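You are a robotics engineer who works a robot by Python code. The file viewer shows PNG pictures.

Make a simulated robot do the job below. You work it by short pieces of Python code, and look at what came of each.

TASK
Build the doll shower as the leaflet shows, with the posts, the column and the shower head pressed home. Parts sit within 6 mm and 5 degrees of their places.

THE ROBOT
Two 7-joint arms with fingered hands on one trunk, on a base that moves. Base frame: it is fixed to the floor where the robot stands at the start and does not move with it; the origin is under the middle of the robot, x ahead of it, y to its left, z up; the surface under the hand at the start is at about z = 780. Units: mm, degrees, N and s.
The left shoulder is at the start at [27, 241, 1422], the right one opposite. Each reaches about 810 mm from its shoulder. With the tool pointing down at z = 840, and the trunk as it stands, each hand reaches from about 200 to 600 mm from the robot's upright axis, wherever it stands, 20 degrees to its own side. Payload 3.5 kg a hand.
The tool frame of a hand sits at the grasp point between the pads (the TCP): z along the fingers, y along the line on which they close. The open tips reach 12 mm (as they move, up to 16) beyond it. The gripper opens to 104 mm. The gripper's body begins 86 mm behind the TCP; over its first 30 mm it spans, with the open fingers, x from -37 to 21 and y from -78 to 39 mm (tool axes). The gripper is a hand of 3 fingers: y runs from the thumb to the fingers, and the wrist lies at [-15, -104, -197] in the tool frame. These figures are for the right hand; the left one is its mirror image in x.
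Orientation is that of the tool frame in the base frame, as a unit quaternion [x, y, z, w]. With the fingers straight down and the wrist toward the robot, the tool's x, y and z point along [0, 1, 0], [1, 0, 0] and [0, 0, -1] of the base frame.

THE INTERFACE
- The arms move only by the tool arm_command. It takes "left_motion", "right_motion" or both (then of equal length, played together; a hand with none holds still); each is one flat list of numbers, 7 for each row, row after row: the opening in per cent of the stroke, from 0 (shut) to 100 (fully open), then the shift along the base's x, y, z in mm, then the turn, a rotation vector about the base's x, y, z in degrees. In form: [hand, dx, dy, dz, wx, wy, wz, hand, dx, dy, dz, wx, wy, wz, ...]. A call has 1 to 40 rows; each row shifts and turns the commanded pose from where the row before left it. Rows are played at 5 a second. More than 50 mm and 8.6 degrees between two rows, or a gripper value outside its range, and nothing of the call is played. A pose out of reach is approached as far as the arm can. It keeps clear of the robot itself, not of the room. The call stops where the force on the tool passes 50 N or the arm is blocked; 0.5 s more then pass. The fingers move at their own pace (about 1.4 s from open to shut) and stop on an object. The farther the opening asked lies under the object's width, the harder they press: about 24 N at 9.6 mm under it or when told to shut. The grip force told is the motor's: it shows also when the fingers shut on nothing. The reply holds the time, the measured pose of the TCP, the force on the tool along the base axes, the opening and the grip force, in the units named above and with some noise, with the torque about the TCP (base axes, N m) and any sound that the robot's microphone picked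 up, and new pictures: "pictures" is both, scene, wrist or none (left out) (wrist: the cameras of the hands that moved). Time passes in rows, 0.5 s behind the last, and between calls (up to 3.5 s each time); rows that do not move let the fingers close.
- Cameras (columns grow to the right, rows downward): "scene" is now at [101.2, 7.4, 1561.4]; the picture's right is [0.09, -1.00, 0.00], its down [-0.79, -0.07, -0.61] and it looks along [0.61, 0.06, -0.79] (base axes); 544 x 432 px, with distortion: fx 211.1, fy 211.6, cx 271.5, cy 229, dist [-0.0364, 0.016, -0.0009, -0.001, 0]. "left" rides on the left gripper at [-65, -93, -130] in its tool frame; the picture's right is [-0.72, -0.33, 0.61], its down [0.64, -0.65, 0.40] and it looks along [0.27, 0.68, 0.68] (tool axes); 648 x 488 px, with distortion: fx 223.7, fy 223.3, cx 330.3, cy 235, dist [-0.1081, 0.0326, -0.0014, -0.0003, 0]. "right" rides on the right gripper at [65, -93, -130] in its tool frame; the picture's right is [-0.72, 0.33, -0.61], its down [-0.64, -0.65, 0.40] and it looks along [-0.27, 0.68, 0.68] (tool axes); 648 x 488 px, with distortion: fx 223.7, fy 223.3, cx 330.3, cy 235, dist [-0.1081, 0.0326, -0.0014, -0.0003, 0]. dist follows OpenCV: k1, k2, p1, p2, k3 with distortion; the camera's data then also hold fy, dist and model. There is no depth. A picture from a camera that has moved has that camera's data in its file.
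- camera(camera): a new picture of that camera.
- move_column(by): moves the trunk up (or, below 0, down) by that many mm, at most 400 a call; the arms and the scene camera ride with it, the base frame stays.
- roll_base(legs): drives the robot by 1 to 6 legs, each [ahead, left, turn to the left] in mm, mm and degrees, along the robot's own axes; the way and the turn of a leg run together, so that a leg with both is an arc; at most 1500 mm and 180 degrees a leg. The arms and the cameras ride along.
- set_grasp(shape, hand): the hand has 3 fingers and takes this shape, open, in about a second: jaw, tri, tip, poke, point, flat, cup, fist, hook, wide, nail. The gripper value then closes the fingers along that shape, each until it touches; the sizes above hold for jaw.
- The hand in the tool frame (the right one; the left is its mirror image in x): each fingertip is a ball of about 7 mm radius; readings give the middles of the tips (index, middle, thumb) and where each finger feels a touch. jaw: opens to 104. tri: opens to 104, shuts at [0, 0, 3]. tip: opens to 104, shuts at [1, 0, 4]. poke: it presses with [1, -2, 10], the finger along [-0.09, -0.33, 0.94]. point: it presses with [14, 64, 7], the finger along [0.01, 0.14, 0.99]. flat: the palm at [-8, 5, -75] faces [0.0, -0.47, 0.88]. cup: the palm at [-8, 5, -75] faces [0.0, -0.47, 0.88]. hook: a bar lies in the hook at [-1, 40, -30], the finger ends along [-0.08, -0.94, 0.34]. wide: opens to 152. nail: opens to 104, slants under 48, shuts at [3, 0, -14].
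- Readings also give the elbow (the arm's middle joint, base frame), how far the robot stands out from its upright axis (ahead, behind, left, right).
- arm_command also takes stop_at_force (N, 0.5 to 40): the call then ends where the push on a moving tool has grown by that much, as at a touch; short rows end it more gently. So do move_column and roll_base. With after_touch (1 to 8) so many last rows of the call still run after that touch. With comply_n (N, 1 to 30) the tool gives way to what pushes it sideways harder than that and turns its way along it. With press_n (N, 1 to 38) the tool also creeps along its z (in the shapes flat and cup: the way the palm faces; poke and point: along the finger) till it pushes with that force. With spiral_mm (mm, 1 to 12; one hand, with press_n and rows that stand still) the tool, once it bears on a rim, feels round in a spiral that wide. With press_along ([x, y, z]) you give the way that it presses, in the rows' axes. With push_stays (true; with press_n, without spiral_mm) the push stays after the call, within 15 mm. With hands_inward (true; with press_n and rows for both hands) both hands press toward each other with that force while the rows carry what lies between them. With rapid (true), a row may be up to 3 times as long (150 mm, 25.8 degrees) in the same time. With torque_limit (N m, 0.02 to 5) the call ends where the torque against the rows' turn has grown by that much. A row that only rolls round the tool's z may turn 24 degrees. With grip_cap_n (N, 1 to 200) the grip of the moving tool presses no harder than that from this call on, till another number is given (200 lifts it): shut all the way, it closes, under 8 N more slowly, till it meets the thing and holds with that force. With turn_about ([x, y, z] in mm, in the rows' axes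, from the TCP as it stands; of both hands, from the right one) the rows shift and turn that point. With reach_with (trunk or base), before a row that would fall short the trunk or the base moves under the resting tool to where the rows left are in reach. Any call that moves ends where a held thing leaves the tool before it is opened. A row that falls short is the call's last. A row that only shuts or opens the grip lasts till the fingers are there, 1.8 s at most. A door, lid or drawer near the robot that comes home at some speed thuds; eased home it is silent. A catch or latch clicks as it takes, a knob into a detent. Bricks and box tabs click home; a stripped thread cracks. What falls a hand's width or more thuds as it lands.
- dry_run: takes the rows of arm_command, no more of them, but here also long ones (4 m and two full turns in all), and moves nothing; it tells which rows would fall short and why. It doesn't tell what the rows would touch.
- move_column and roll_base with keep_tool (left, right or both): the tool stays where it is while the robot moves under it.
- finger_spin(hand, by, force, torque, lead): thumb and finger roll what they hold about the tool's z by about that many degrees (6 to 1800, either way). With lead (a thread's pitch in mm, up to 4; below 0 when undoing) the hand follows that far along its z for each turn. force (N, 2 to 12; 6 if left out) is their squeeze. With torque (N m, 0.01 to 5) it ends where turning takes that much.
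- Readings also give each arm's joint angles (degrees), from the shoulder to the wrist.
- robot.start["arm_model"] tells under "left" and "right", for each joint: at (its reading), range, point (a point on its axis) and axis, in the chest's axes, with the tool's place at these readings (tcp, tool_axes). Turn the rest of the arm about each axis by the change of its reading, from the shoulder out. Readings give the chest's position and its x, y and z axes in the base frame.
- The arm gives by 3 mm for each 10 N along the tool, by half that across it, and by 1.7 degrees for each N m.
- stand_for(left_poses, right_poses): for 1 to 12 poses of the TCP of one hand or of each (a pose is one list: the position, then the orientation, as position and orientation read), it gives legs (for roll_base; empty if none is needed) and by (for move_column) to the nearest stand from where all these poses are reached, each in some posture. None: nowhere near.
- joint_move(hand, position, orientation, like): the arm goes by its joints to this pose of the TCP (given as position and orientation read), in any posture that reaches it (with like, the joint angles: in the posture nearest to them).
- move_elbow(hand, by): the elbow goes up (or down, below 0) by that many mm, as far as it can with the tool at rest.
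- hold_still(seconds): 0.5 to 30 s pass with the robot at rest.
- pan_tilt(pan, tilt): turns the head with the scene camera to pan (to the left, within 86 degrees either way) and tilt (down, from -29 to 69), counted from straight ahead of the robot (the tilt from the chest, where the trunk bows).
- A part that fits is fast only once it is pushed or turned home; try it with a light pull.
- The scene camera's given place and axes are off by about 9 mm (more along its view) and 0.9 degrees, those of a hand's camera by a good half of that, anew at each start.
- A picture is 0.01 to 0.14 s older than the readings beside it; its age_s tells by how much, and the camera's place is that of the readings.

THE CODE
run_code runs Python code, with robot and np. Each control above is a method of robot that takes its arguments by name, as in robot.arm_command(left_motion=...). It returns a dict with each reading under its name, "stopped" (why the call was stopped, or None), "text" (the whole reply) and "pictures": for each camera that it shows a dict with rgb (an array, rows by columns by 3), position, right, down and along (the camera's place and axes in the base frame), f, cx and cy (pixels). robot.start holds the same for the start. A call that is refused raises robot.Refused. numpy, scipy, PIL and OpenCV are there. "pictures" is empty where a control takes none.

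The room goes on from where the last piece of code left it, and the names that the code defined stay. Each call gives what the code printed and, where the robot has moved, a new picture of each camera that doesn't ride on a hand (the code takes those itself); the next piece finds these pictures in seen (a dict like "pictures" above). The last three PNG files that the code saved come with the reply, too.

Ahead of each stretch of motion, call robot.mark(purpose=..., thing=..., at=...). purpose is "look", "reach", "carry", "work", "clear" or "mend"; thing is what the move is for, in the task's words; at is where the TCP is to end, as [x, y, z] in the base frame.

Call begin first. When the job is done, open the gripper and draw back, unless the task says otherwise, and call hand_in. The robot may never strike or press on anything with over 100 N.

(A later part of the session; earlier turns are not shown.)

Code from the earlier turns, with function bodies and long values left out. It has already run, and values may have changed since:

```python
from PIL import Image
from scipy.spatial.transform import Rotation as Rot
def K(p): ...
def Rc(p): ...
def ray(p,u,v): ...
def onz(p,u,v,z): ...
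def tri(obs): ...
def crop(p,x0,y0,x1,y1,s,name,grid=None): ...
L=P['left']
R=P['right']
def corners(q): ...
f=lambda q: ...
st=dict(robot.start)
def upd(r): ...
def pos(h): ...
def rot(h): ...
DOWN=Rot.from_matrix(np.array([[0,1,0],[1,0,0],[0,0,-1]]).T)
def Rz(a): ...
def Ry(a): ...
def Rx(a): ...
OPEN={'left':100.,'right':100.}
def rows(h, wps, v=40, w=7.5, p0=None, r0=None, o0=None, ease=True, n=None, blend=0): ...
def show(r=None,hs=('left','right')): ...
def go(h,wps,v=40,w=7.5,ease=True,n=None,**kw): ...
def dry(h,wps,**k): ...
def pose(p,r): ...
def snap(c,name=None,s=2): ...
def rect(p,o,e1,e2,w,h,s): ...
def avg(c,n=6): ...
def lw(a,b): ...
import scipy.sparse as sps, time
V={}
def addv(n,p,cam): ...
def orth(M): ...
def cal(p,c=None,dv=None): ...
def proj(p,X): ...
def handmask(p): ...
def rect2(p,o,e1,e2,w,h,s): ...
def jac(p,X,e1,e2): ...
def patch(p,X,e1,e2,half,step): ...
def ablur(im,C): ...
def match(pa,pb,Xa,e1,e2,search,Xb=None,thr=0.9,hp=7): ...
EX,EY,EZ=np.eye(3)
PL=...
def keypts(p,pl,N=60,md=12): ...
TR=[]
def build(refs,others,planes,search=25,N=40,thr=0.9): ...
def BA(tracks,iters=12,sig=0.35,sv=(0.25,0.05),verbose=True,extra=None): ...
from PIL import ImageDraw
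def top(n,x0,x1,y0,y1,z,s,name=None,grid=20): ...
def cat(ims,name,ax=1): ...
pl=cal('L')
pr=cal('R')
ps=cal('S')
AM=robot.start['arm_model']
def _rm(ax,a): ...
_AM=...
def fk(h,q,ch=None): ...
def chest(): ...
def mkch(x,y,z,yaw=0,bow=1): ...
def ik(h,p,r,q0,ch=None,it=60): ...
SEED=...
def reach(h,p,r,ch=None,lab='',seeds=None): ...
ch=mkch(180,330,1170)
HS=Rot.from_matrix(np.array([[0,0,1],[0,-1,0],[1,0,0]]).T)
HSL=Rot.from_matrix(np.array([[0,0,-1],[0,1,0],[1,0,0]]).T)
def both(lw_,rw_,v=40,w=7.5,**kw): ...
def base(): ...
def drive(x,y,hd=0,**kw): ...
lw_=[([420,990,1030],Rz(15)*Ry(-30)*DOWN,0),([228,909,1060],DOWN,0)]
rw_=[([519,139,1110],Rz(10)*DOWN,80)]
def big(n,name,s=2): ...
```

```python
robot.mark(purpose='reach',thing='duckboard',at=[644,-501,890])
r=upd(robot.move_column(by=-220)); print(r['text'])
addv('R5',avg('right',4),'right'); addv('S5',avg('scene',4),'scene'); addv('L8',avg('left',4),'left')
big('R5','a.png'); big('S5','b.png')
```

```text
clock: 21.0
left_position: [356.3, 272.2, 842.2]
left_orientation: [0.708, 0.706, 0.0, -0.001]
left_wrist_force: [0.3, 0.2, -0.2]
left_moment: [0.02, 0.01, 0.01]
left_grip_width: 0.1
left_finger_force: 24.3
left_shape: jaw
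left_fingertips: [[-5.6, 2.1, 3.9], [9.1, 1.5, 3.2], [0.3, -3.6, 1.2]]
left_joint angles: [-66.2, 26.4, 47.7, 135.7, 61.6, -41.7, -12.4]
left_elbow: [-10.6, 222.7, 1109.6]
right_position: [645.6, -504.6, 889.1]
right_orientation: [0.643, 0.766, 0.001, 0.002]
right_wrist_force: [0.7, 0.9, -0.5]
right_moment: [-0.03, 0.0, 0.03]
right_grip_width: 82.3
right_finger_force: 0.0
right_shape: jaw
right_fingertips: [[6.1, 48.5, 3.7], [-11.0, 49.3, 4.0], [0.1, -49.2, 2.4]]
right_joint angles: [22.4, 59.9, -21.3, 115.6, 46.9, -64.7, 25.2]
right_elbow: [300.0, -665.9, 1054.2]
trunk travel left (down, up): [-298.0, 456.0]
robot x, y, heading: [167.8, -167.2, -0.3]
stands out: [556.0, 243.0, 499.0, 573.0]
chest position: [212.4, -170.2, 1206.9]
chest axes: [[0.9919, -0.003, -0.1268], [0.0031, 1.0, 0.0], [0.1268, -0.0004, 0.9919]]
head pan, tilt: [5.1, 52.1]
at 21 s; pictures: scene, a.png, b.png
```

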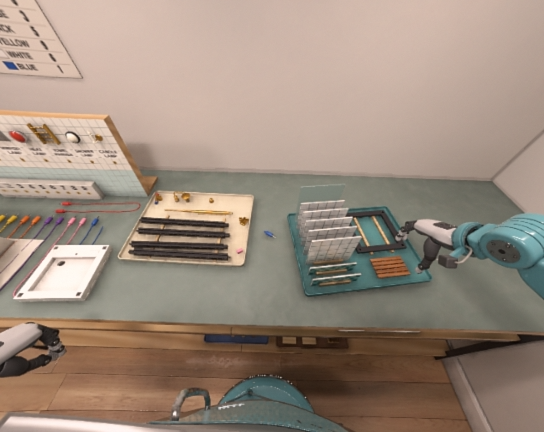

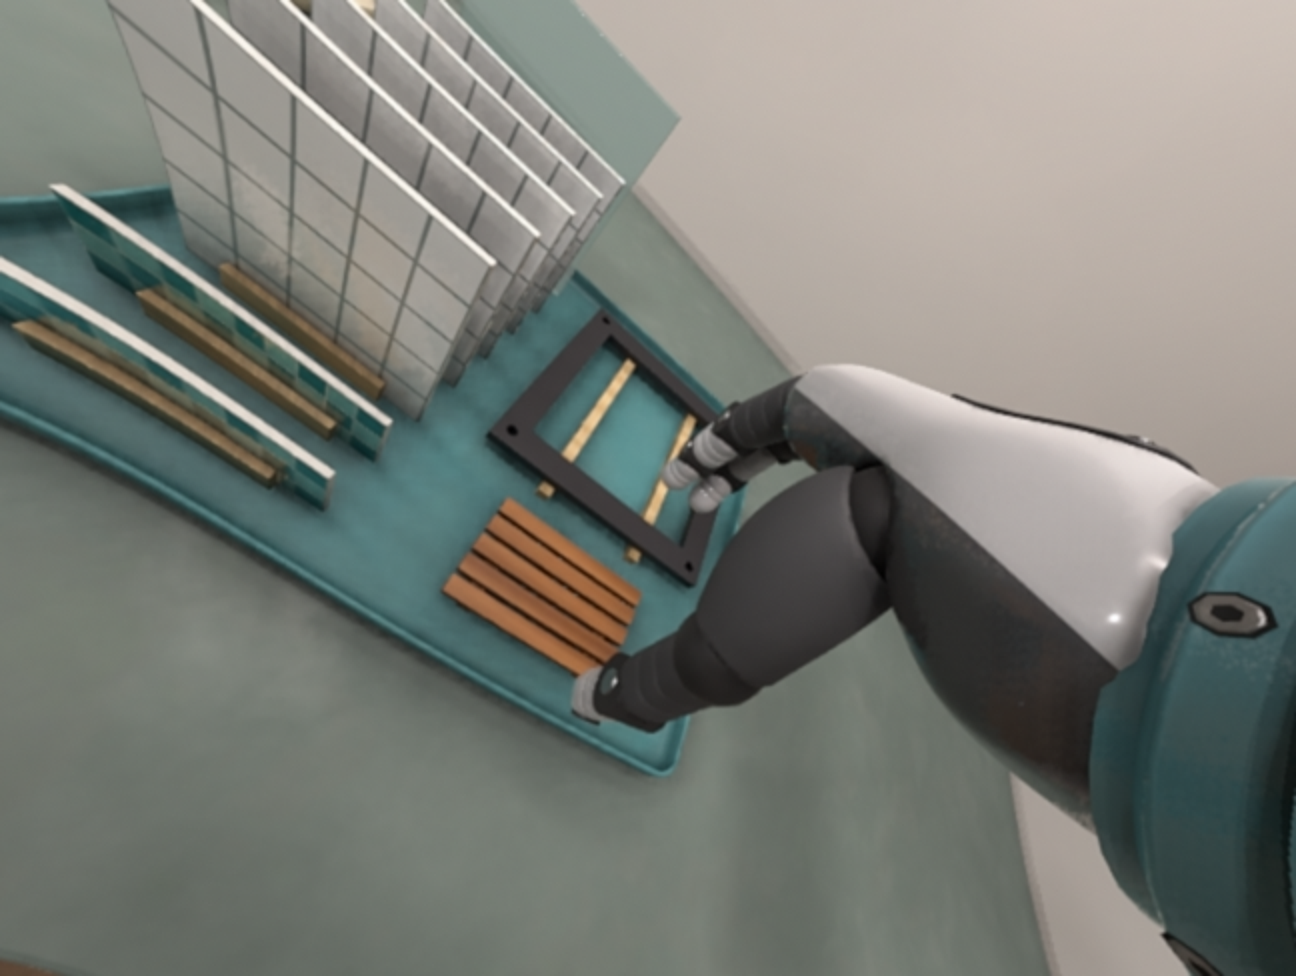

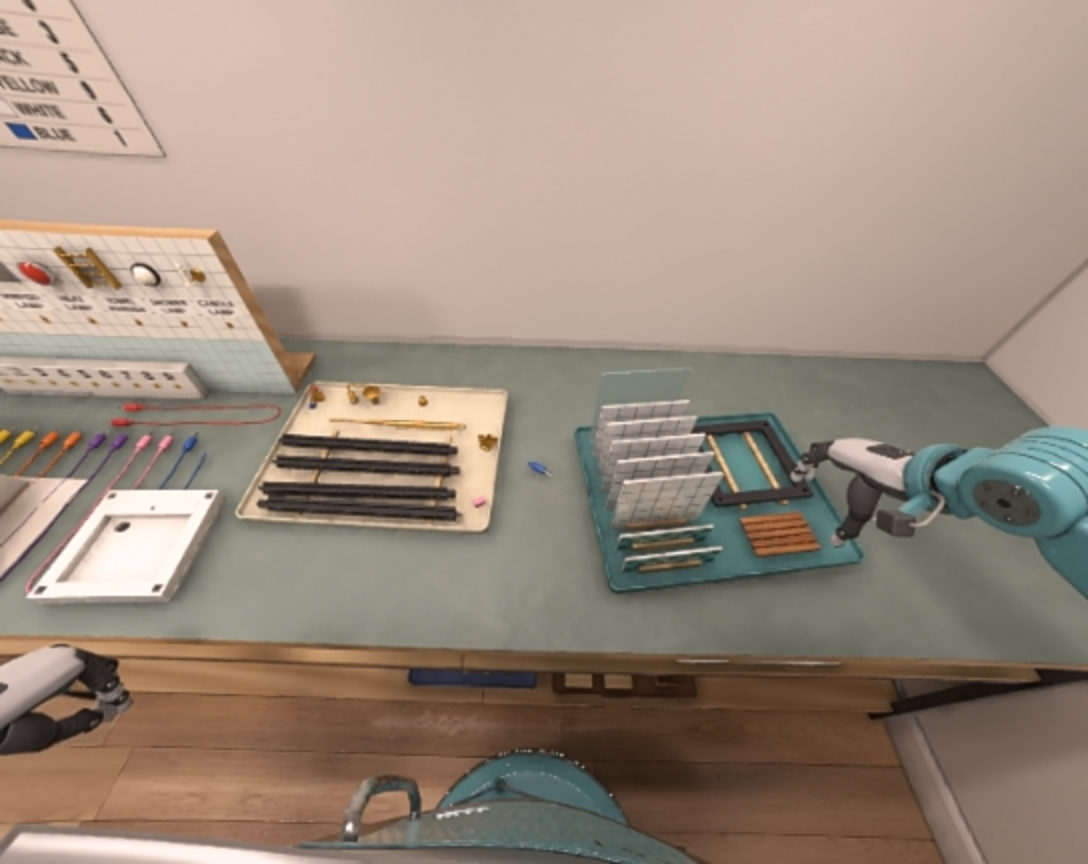

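```python
def extend(names,search=6,tracks=None,thr=0.9):
    c=0
    for t in (TR if tracks is None else tracks):
        if 'Xf' not in t or t.get('dead'): continue
        e1,e2=PL[t['pl']][1:3]; a=next(iter(t['obs']))
        if t['sd'].max()>8: continue
        pa=cal(a); d=ray(pa,*t['obs'][a]); Xa=pa['position']+d*((t['Xf']-pa['position'])@d)
        for b in names:
            if b in t['obs']: continue
            m=match(pa,cal(b),Xa,e1,e2,search,thr=thr)
            if m is not None: t['obs'][b]=m;c+=1
    print('added',c)
t0=time.time()
new=['R3','L6','S3','R4','L7','S4','R5','S5','L8']
extend(new)
PL['rack']=(np.array([0,0,794.]),EX,EY,(590,900),(-600,-390))
PL['parts']=(np.array([0,0,788.]),EX,EY,(600,920),(-150,330))
e10=Rz(10).apply(EY)
PL['panel']=(np.array([640,-235,790.]),-e10,EZ,(0,140),(0,120))
build(['R4','R5','S5'],['R','R2','R3','R4','R5','S4','S5','S3'],['rack','parts'],N=30,search=12)
print(time.time()-t0); BA(TR)
cat([top(n,590,880,-600,-380,792,3) for n in('R4','R5')],'a.png')
crop(V['R5'],0,0,380,380,3,'b.png',20)
```

```text
added 1069
518
15.422360897064209
scene [-0.87 -2.78 10.58  0.68  1.08 -0.52] sd [1.5  0.91 0.62 0.07 0.03 0.03]
left [-3.52  0.02 -3.86 -0.19  0.17  0.3 ] sd [0.63 1.42 0.77 0.04 0.05 0.03]
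right [-2.25 -4.42  4.88 -0.24 -0.33  0.38] sd [1.58 0.76 0.47 0.06 0.07 0.04]
L (114, 113, 0.07) [ 0.27  0.1   0.1  -0.04  0.06 -0.1 ]
L1 (236, 233, 0.08) [ 0.47 -0.75  0.45 -0.01 -0.01 -0.  ]
L2 (115, 115, 0.06) [-0.85 -0.26 -0.05  0.05 -0.02  0.06]
L3 (143, 141, 0.05) [ 0.04 -0.1   0.88 -0.06 -0.02 -0.04]
L4 (71, 71, 0.05) [ 0.6   0.38 -0.18 -0.01  0.06  0.03]
L5 (65, 65, 0.05) [ 0.1   0.13 -0.62  0.03  0.05  0.03]
L6 (180, 177, 0.07) [-0.06 -0.08  0.07  0.05 -0.06  0.03]
L7 (125, 124, 0.07) [ 0.13  0.1  -0.14 -0.04 -0.   -0.05]
L8 (56, 53, 0.13) [-0.17 -0.   -0.09  0.   -0.03 -0.04]
R (54, 51, 0.14) [ 0.28 -0.08 -0.07  0.07  0.   -0.04]
R1 (123, 119, 0.08) [ 0.48 -0.18 -0.82  0.02  0.04  0.07]
R2 (126, 124, 0.07) [-0.13  0.13  0.19 -0.07 -0.   -0.01]
R3 (84, 81, 0.13) [-0.11 -0.1   0.    0.06 -0.04 -0.01]
R4 (40, 38, 0.11) [ 0.02 -0.    0.03 -0.01  0.02  0.01]
R5 (14, 14, 0.08) [ 0.02  0.02  0.01 -0.01  0.01  0.  ]
S (162, 158, 0.08) [ 0.34  0.28 -0.27  0.    0.    0.  ]
S1 (250, 248, 0.08) [-0.06  0.05 -0.02  0.01 -0.02  0.02]
S2 (260, 258, 0.08) [-0.05 -0.1   0.04  0.01 -0.01  0.01]
S3 (334, 331, 0.09) [-0.13 -0.15  0.02  0.   -0.01  0.02]
S4 (244, 242, 0.11) [ 0.14  0.09 -0.02  0.    0.02 -0.02]
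S5 (144, 142, 0.12) [-0.04  0.08  0.04 -0.01  0.01 -0.02]
at 21 s; pictures: a.png, b.png
```

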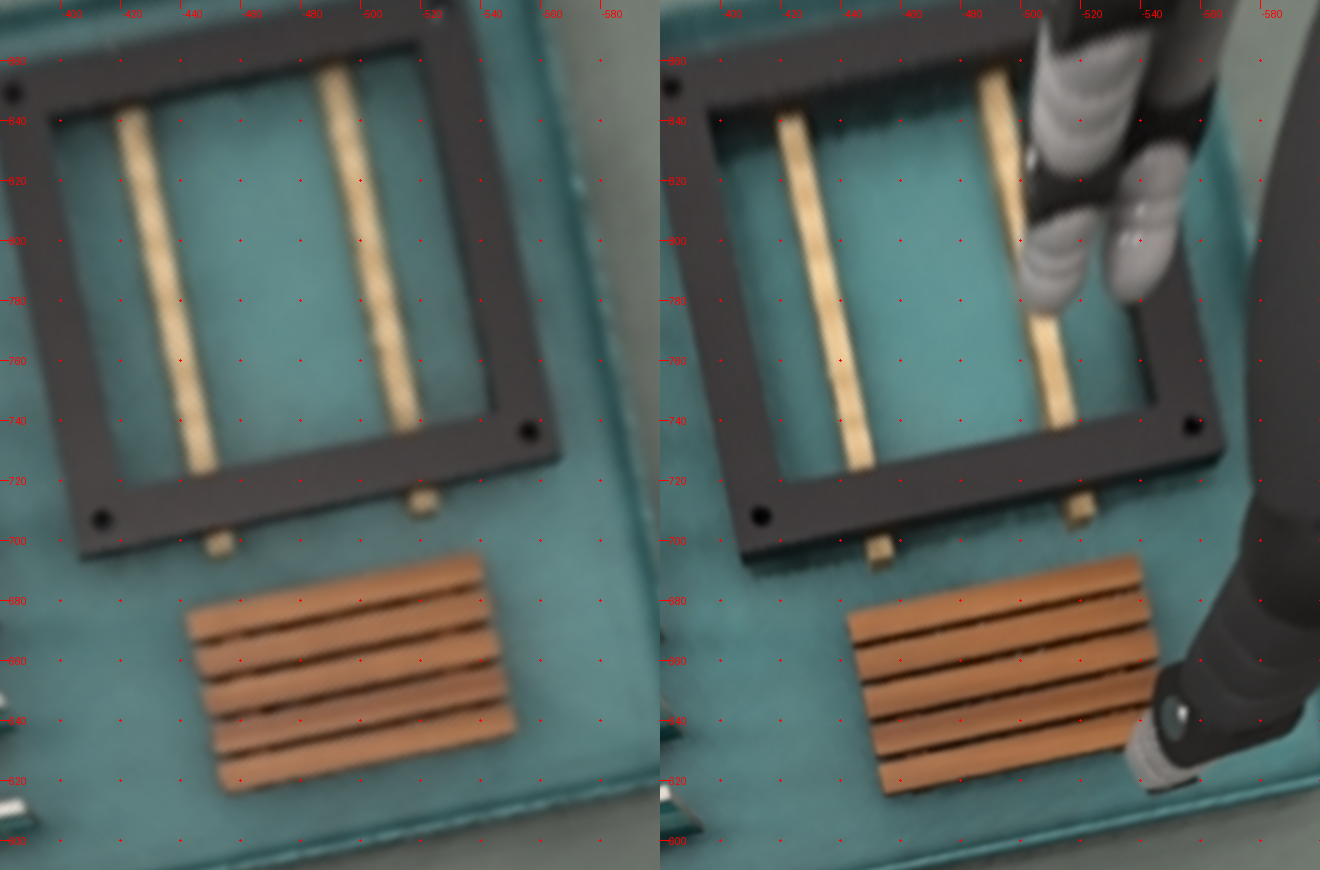

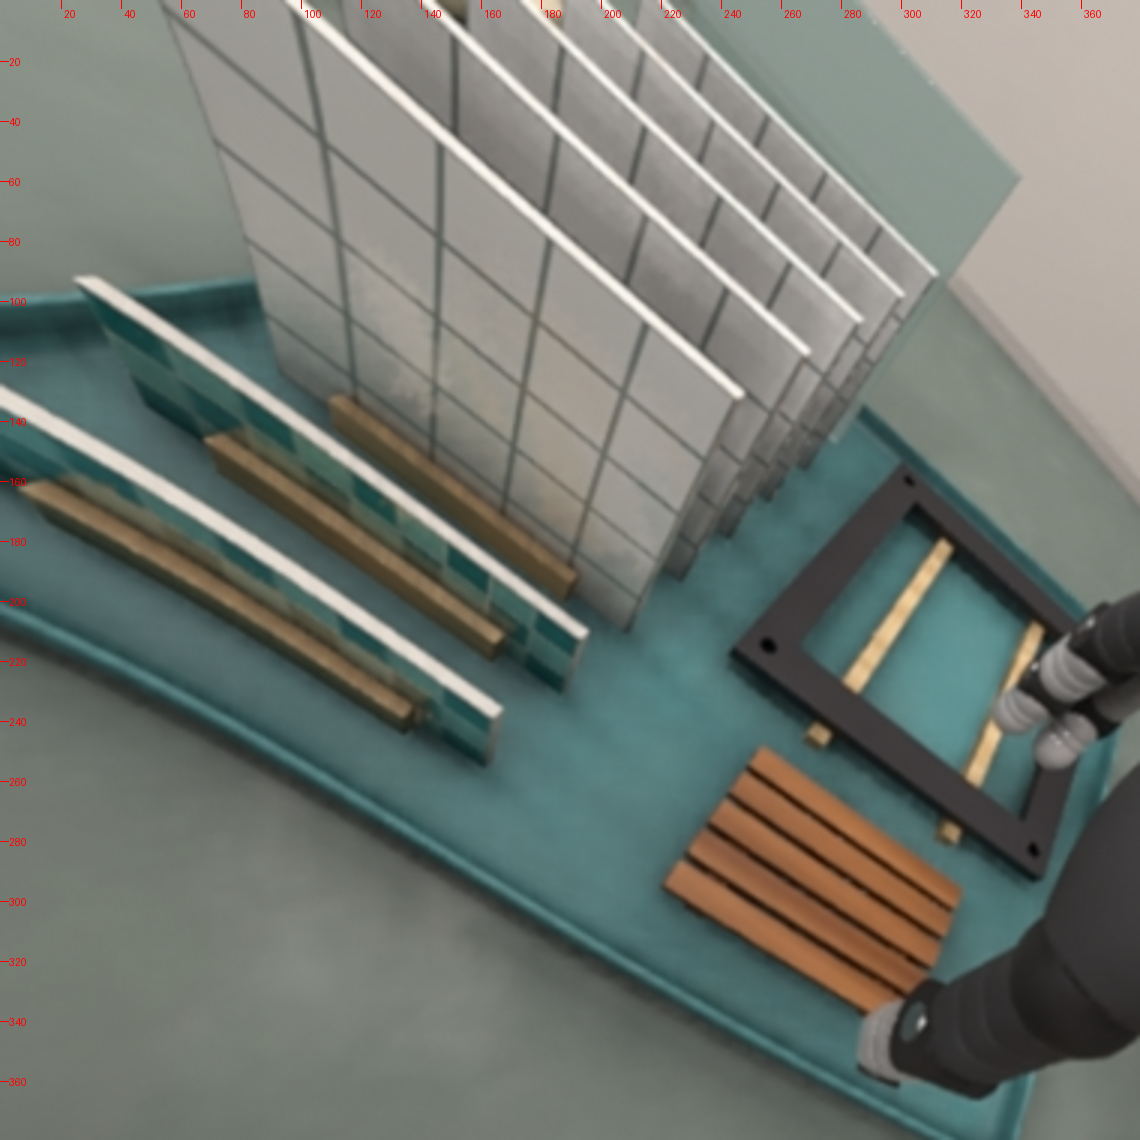

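```python
Rm=Rz(11.5)*DOWN
robot.mark(purpose='reach',thing='duckboard',at=[656,-497,795])
def still(h,n=2,o=None,**kw):
    if o is not None: OPEN[h]=o
    r=upd(robot.arm_command(**{h+'_motion':[OPEN[h],0,0,0,0,0,0]*n},**kw)); show(hs=[h]); return r
# grip centre between index and middle lies at tool x=-2.5
pm=np.array([656,-497,0])+Rm.apply([1.5,0,0])
go('right',[(pm+[0,0,830],Rm,70),(pm+[0,0,803],Rm,70,20)])
addv('R6',avg('right',4),'right'); crop(V['R6'],150,150,450,400,4,'a.png',20)
print(st['right_fingertips'])
```

```text
t 22.9 stopped None
right [ 654.6 -491.7  802.1] rv [ 0.   0.  11.3] F [0.1, 0.4, -0.4] M [0.01, 0.0, -0.01] w 72.2 gf 0.1 J [20.1, 51.5, -27.1, 104.3, 39.3, -54.9, 20.2]
[[6.6, 43.1, 4.4], [-11.7, 44.1, 3.9], [-0.4, -43.6, 3.7]]
at 23 s; pictures: scene, a.png
```

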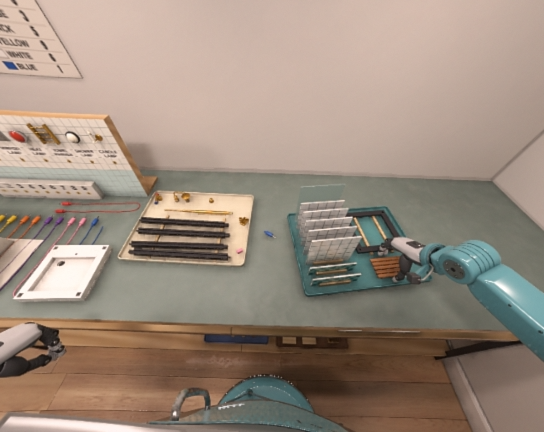

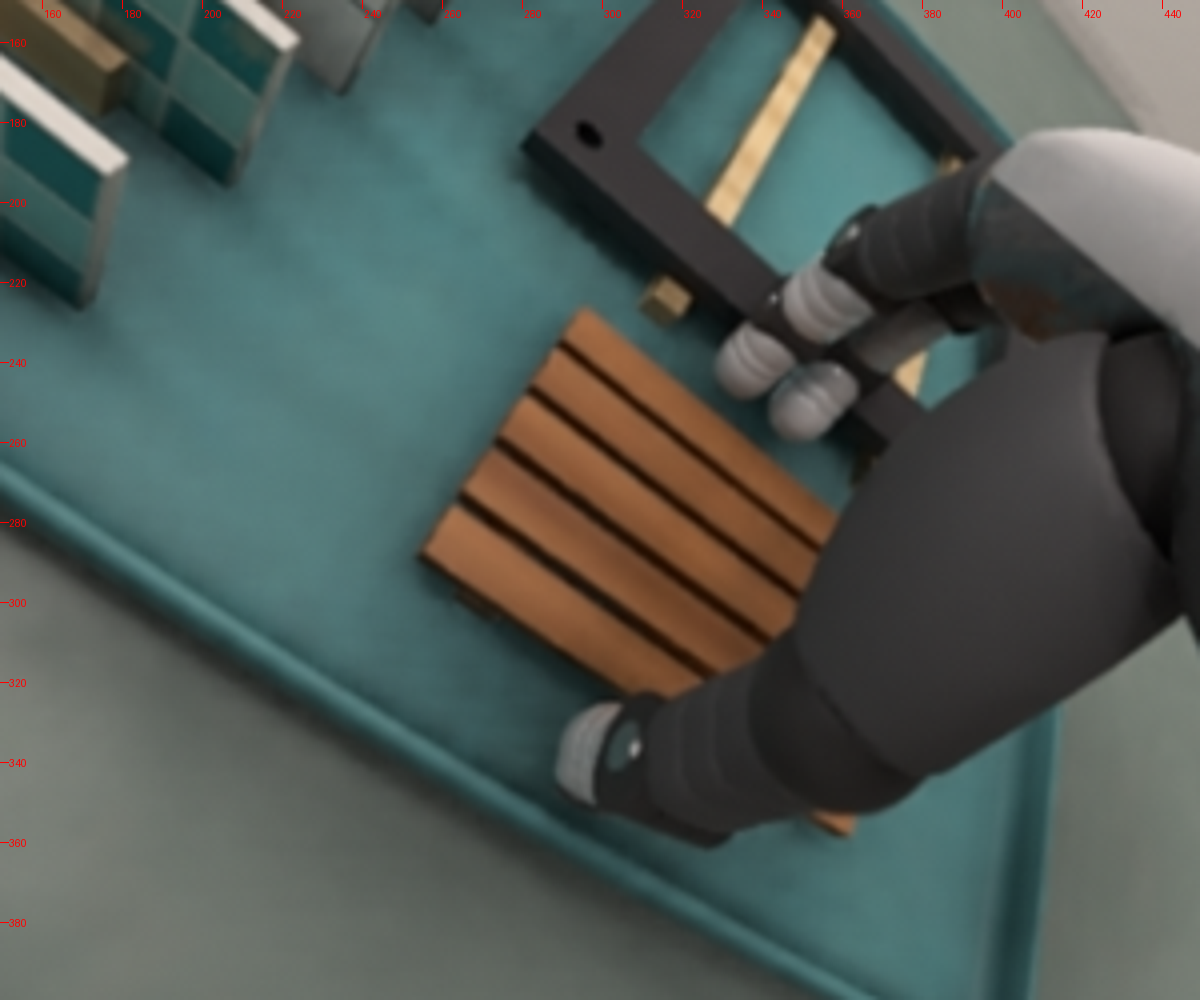

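```python
for i in range(8):
    r=robot.camera(camera='right'); p=r['pictures']['right']
    with np.printoptions(precision=4): print(p['position'],p['along'],p['age_s'])
print(r.keys(), r['text'])
print(V['R5']['position'],V['R4']['position'])
print(Rm.as_matrix().T@Rc(V['R6']))
```

```text
[ 549.7 -446.6  931.2] [ 0.7235 -0.1292 -0.6782] 0.028
[ 549.7 -446.6  931.2] [ 0.7235 -0.1292 -0.6782] 0.028
[ 549.7 -446.6  931.2] [ 0.7235 -0.1292 -0.6782] 0.028
[ 549.7 -446.6  931.2] [ 0.7235 -0.1292 -0.6782] 0.028
[ 549.7 -446.6  931.2] [ 0.7235 -0.1292 -0.6782] 0.028
[ 549.7 -446.6  931.2] [ 0.7235 -0.1292 -0.6782] 0.028
[ 549.7 -446.6  931.2] [ 0.7235 -0.1292 -0.6782] 0.028
[ 549.7 -446.6  931.2] [ 0.7235 -0.1292 -0.6782] 0.028
dict_keys(['stopped', 'text', 'taken', 'pictures']) taken
[ 540.4 -455.  1018.1] [ 540.7 -454.  1238.7]
[[-0.7 -0.6 -0.3]
 [ 0.3 -0.7  0.7]
 [-0.6  0.4  0.7]]
at 23 s; pictures: none, as the robot has not moved
```

```python
MT={'right':np.array([65.1,-93.2,-130.0]),'left':np.array([-65.1,-93.2,-130.0])}
Fl=np.diag([-1,1,1.])
Ms=[DOWN.as_matrix().T@Rc(R), Fl@DOWN.as_matrix().T@Rc(L)@Fl, rot('right').as_matrix().T@Rc(V['R6']), Fl@rot('left').as_matrix().T@Rc(V['L8'])@Fl]
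with np.printoptions(precision=4): print(np.array(Ms))
MR={'right':orth(np.mean(Ms,0))}; MR['left']=Fl@MR['right']@Fl
def toolpose(p):
    h=p['cam']; Rt=orth(Rc(p))@MR[h].T; return np.array(p['position'])-Rt@MT[h],Rot.from_matrix(Rt)
def sync(h):
    p=snap(h); p['cam']=h; t,r=toolpose(p); st[h+'_position']=t; st[h+'_orientation']=r.as_quat(); return p
print(pos('right')); sync('right'); print(pos('right'))
r=go('right',[(pm+[0,0,799],Rm,70)],n=1)
r=go('right',[(pm+[0,0,789],Rm,70)],v=2,ease=False,stop_at_force=3)
sync('right'); print(pos('right'),st['right_fingertips'])
```

```text
[[[-0.7193 -0.6411 -0.2677]
  [ 0.3272 -0.6525  0.6835]
  [-0.6128  0.4041  0.6791]]

 [[-0.7185 -0.6415 -0.2688]
  [ 0.326  -0.6521  0.6844]
  [-0.6144  0.4042  0.6777]]

 [[-0.72   -0.6401 -0.2683]
  [ 0.3253 -0.6528  0.6842]
  [-0.613   0.4053  0.6782]]

 [[-0.7176 -0.6417 -0.2708]
  [ 0.3238 -0.6515  0.686 ]
  [-0.6165  0.4047  0.6753]]]
[ 654.6 -491.7  802.1]
[ 653.7 -492.1  801.1]
t 23.4 stopped None
right [ 656.4 -497.   800.9] rv [ 0.   0.  11.9] F [0.0, -0.1, 0.7] M [0.01, -0.02, -0.03] w 71.6 gf 0.1 J [20.3, 51.8, -27.2, 103.3, 40.5, -54.0, 18.8]
t 24.9 stopped stopped in row 5 (right hand): the force on the tool changed by as much as was asked; the commanded pose now lies on the row's line, as far along as the tool got
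right [ 657.  -495.1  796.4] rv [ 0.  -0.2 11.8] F [-0.2, -0.1, 1.4] M [-0.03, -0.1, -0.03] w 72.1 gf 0.2 J [20.2, 51.4, -27.4, 102.8, 39.9, -53.5, 18.7]
[ 657.3 -495.1  796.5] [[6.6, 43.1, 4.4], [-11.7, 44.1, 3.9], [-0.4, -43.6, 3.7]]
at 25 s; pictures: scene
```

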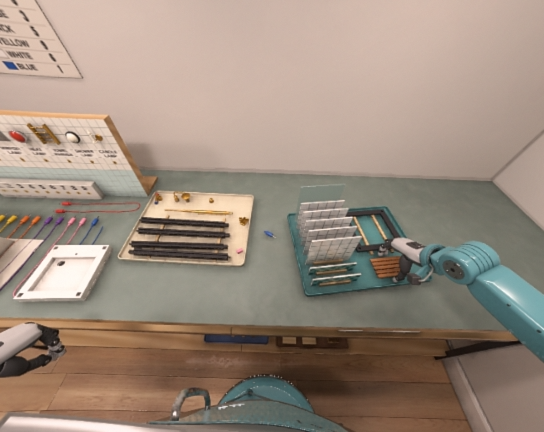

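```python
def at(n,X):
    return proj(cal(n),X)
def zoom(n,X,half=30,s=8,marks=None):
    p=cal(n); X=np.array(X,float); u,v=(proj(p,X)[0] if len(X)==3 else X); x0,y0=int(round(u))-half,int(round(v))-half
    im=Image.fromarray(p['rgb']).crop((x0,y0,x0+2*half,y0+2*half)).resize((2*half*s,2*half*s),Image.BICUBIC); d=ImageDraw.Draw(im)
    g=5 if half<=20 else 10 if half<=60 else 20
    for x in range((x0//g+1)*g,x0+2*half,g): Xp=(x-x0+.5)*s; d.line([(Xp,0),(Xp,6)],fill=(255,0,0)); d.text((Xp-8,7),str(x),fill=(255,0,0))
    for y in range((y0//g+1)*g,y0+2*half,g): Y=(y-y0+.5)*s; d.line([(0,Y),(6,Y)],fill=(255,0,0)); d.text((8,Y-5),str(y),fill=(255,0,0))
    d.text((2*half*s-40,2*half*s-14),n,fill=(255,255,0))
    if marks is not None:
        for m in marks:
            m=np.atleast_2d(m); q=(proj(p,m)-[x0,y0]+.5)*s
            if len(q)==1: a,b=q[0]; d.line([(a-4,b),(a+4,b)],fill=(0,255,0)); d.line([(a,b-4),(a,b+4)],fill=(0,255,0))
            else: d.line([tuple(z) for z in q],fill=(0,255,0))
    return np.array(im)
addv('R7',snap('right'),'right')
for t in TR:
    if t['pl']=='rack': print(t['Xf'],t['sd'],list(t['obs']))
print(tri([(cal('R5'),221.3,293.8),(cal('R6'),254,287.3),(cal('R4'),190.5,321.5)]),tri([(cal('R5'),254,248.3),(cal('R6'),295,225.7),(cal('R4'),211.5,293)]))
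print('strip bottom',tri([(cal('R5'),162.5,254.5),(cal('R6'),171.5,226)]),'top',tri([(cal('R5'),166,236.5),(cal('R6'),180,189)]))
tips=[pos('right')+rot('right').apply(t) for t in st['right_fingertips']]
cat([zoom('R7',[656,-497,792],90,5,tips)],'a.png')
```

```text
[ 840.8 -424.5  788.2] [2.2 0.5 2.1] ['R4', 'R5']
[ 725.7 -446.2  793.3] [1.2 0.4 1.8] ['R4', 'R5', 'S4', 'S5']
[ 853.1 -491.9  788.6] [2.3 1.  2.9] ['R4', 'S4', 'S5']
[ 742.2 -515.7  788.8] [1.4 1.  2.6] ['R4', 'S4', 'S5']
[ 700.7 -454.6  788.7] [1.  0.4 1.7] ['R4', 'R5', 'S4', 'S5']
[ 713.1 -521.   791.3] [2.1 1.2 5. ] ['R4', 'S4']
[ 706.6 -414.3  795. ] [1.4 0.5 2.3] ['R4', 'R5']
[ 673.8 -444.7  789.5] [1.3 0.4 2.6] ['R4', 'R5', 'S4']
[ 621.3 -455.3  790.1] [1.1 0.3 3.7] ['R4', 'R5']
[ 839.3 -423.2  788.8] [2.1 0.5 2.1] ['R5', 'R4']
[ 700.1 -455.   788.9] [1.  0.4 1.7] ['R5', 'R4', 'S4', 'S5']
[ 727.4 -448.4  791.9] [1.3 0.4 1.7] ['R5', 'R4', 'S4', 'S5']
[ 706.9 -412.7  793.5] [1.4 0.5 2.3] ['R5', 'R4']
[ 623.4 -454.5  790. ] [1.1 0.3 3.6] ['R5', 'R4']
[ 668.5 -443.4  790.9] [1.5 0.4 3. ] ['R5', 'R4']
[ 649.  -448.5  789.4] [1.2 0.3 3. ] ['R5', 'R4']
[ 746.8 -517.1  788.9] [1.5 1.  2.7] ['S5', 'R4', 'S4']
[ 847.3 -490.   788.6] [2.3 1.  3. ] ['S5', 'R4', 'S4']
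[ 697.8 -451.7  788.8] [1.  0.4 1.6] ['S5', 'R4', 'R5', 'S4']
[ 692.5 -400.7  797.3] [ 8.9  5.7 13.8] ['S5', 'S4']
[ 638.8 -383.8  814.7] [ 6.5  4.5 11.6] ['S5', 'S4']
[ 608.  -394.7  809.2] [ 6.3  5.  12.4] ['S5', 'S4']
[ 634.5 -555.4  784. ] [4.7 5.7 8.9] ['S5', 'S4']
[ 912.  -553.9  786.1] [9.  5.9 9.3] ['S5', 'S4']
[ 714.3 -534.6  787.5] [6.2 5.7 9.4] ['S5', 'S4']
(array([ 620.2, -455.1,  778.6]), array([0.4, 0.3, 0.4])) (array([ 675.3, -442.5,  790.9]), array([0.7, 1. , 1. ]))
strip bottom (array([ 607.7, -390.8,  778.4]), array([0.2, 0.2])) top (array([ 607.6, -391.1,  821. ]), array([0.1, 0.1]))
at 25 s; pictures: a.png
```

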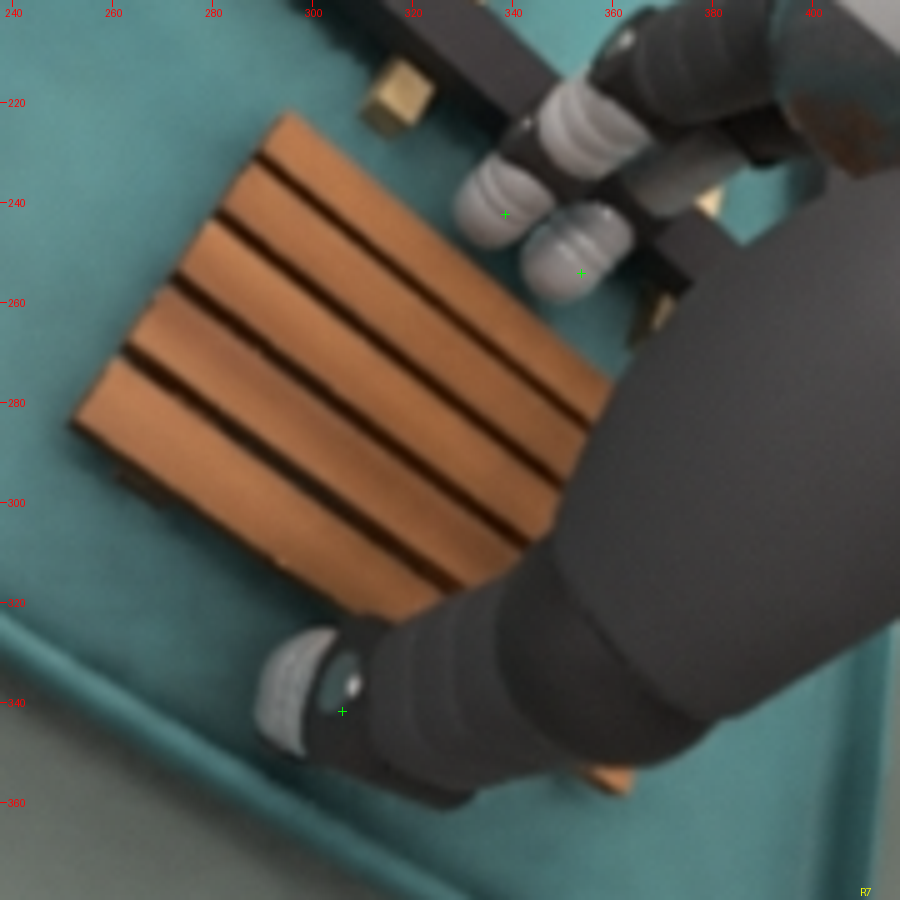

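```python
r=still('right',3,o=45,grip_cap_n=8)
print(r['text'])
robot.mark(purpose='carry',thing='duckboard',at=[656,-497,900])
r=go('right',[(pos('right')+[0,0,16],None,None)],v=8,ease=False,pictures='wrist')
p=r['pictures']['right']; addv('R8',p,'right')
print(toolpose(p)[0]); 
with np.printoptions(precision=4): print(rot('right').as_matrix().T@Rc(p), rot('right').inv().apply(p['position']-pos('right')))
cat([zoom('R8',[656,-497,808],90,5)],'a.png')
```

```text
t 26.2 stopped None
right [ 657.1 -495.   796.1] rv [ 0.   0.  11.8] F [-0.3, 0.1, 0.7] M [0.03, 0.0, -0.02] w 57.9 gf 8.2 J [20.3, 51.3, -27.5, 102.7, 40.1, -53.7, 18.7]
clock: 26.2
left_position: [356.2, 272.2, 842.3]
left_orientation: [0.708, 0.706, 0.0, -0.001]
left_wrist_force: [-0.4, -1.0, -0.2]
left_mean force: [-0.37, -0.02, -0.06]
left_moment: [-0.02, 0.03, 0.01]
left_grip_width: 0.1
left_finger_force: 24.0
left_shape: jaw
left_fingertips: [[-5.6, 2.1, 3.9], [9.1, 1.5, 3.2], [0.3, -3.6, 1.2]]
left_joint angles: [-66.3, 26.4, 47.7, 135.8, 61.6, -41.7, -12.4]
left_elbow: [-10.6, 222.7, 1109.6]
right_position: [657.1, -495.0, 796.1]
right_orientation: [0.631, 0.776, 0.0, 0.0]
right_wrist_force: [-0.3, 0.1, 0.7]
right_mean force: [0.19, 0.25, 0.16]
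right_moment: [0.03, 0.0, -0.02]
right_grip_width: 57.9
right_finger_force: 8.2
right_shape: jaw
right_fingertips: [[6.3, 35.8, 4.8], [-11.4, 37.3, 2.8], [-0.8, -37.3, 3.0]]
right_touch: [[5.8, 31.7, 4.0], [-10.9, 31.8, 2.7], [0.2, -31.0, 3.2]]
right_joint angles: [20.3, 51.3, -27.5, 102.7, 40.1, -53.7, 18.7]
right_elbow: [296.2, -634.7, 1015.4]
right joints allow a turn about the tool's z of: [200.0, -170.0]
trunk travel left (down, up): [-301.0, 454.0]
robot x, y, heading: [167.9, -167.2, -0.3]
stands out: [564.0, 243.0, 499.0, 545.0]
chest position: [212.5, -170.2, 1206.8]
chest axes: [[0.9919, -0.003, -0.1269], [0.0031, 1.0, 0.0], [0.1269, -0.0004, 0.9919]]
head pan, tilt: [5.1, 52.1]
t 27.1 stopped None
right [ 655.8 -497.5  812.7] rv [ 0.   0.  11.8] F [-0.5, 0.0, 0.7] M [0.01, 0.0, -0.02] w 57.7 gf 7.8 J [20.8, 52.7, -26.6, 105.1, 41.1, -55.8, 19.5]
[ 655.9 -494.9  812.8]
[[-0.7193 -0.6404 -0.2691]
 [ 0.3261 -0.6533  0.6832]
 [-0.6135  0.4037  0.6788]] [  67.655   -92.3429 -130.3   ]
at 27 s; pictures: scene, a.png
```

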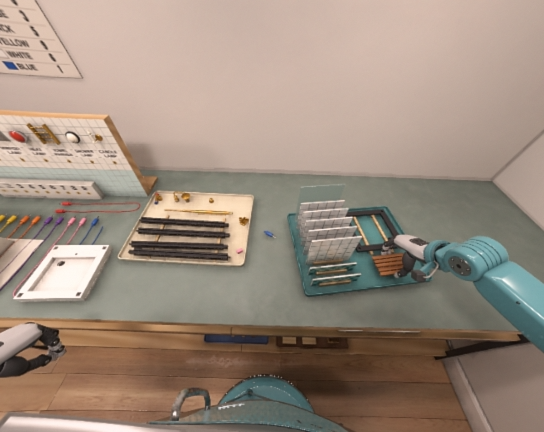

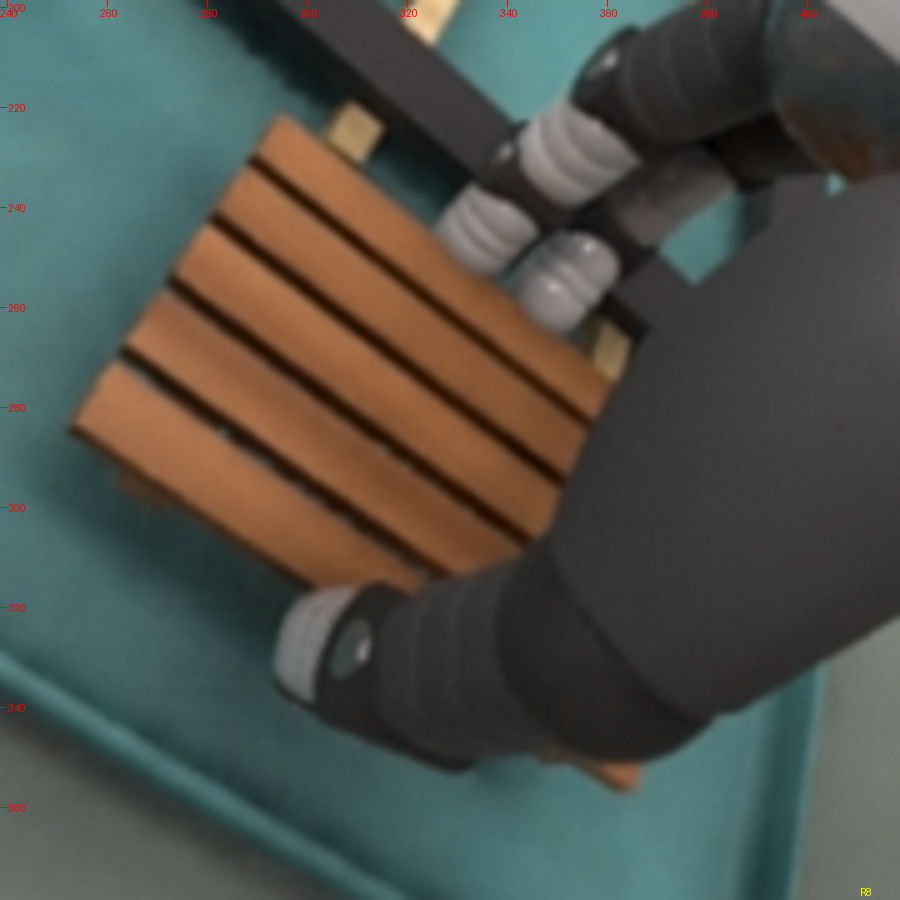

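```python
def shot(h,n):
    p=sync(h); return addv(n,p,h)
sync('right')
Rt=Rz(6.2)*DOWN
wp=[([640,-490,870],None,None),([560,-400,890],None,None),([538,-70,880],Rt,None)]
dry('right',wp)
robot.mark(purpose='carry',thing='duckboard',at=[538,427,880])
go('right',wp)
shot('right','R9'); addv('S6',snap('scene'),'scene')
drive(170,330)
shot('right','R10'); addv('S7',snap('scene'),'scene'); shot('left','L9')
big('R9','a.png');big('R10','b.png');big('L9','c.png')
```

```text
every row is in reach
right fingertips at the last pose, as now bent (base frame): [[573.0, -62.0, 876.0], [576.0, -79.0, 876.0], [502.0, -75.0, 877.0]]
t 30.9 stopped None
right [539.9 -71.4 878.7] rv [ 0.1 -0.1  5.8] F [0.1, -0.3, -0.2] M [0.01, -0.03, 0.02] w 58.0 gf 8.6 J [41.8, -5.9, -71.5, 106.1, -3.2, -107.3, 65.7]
base [168.9 326.2   0.1] None
t 33.7 stopped None
left [354.2 770.3 840.7] rv [0.2 0.  0.2] F [0.5, 0.6, -0.6] M [-0.04, 0.01, -0.03] w 0.1 gf 23.8 J [-66.3, 26.4, 47.7, 135.7, 61.7, -41.7, -12.5]
right [539.5 426.4 880. ] rv [0.2 0.  6.2] F [0.4, 0.4, -0.9] M [-0.02, -0.01, 0.03] w 57.1 gf 7.5 J [41.8, -5.9, -71.6, 106.0, -3.2, -107.4, 65.7]
at 34 s; pictures: scene, a.png, b.png, c.png
```

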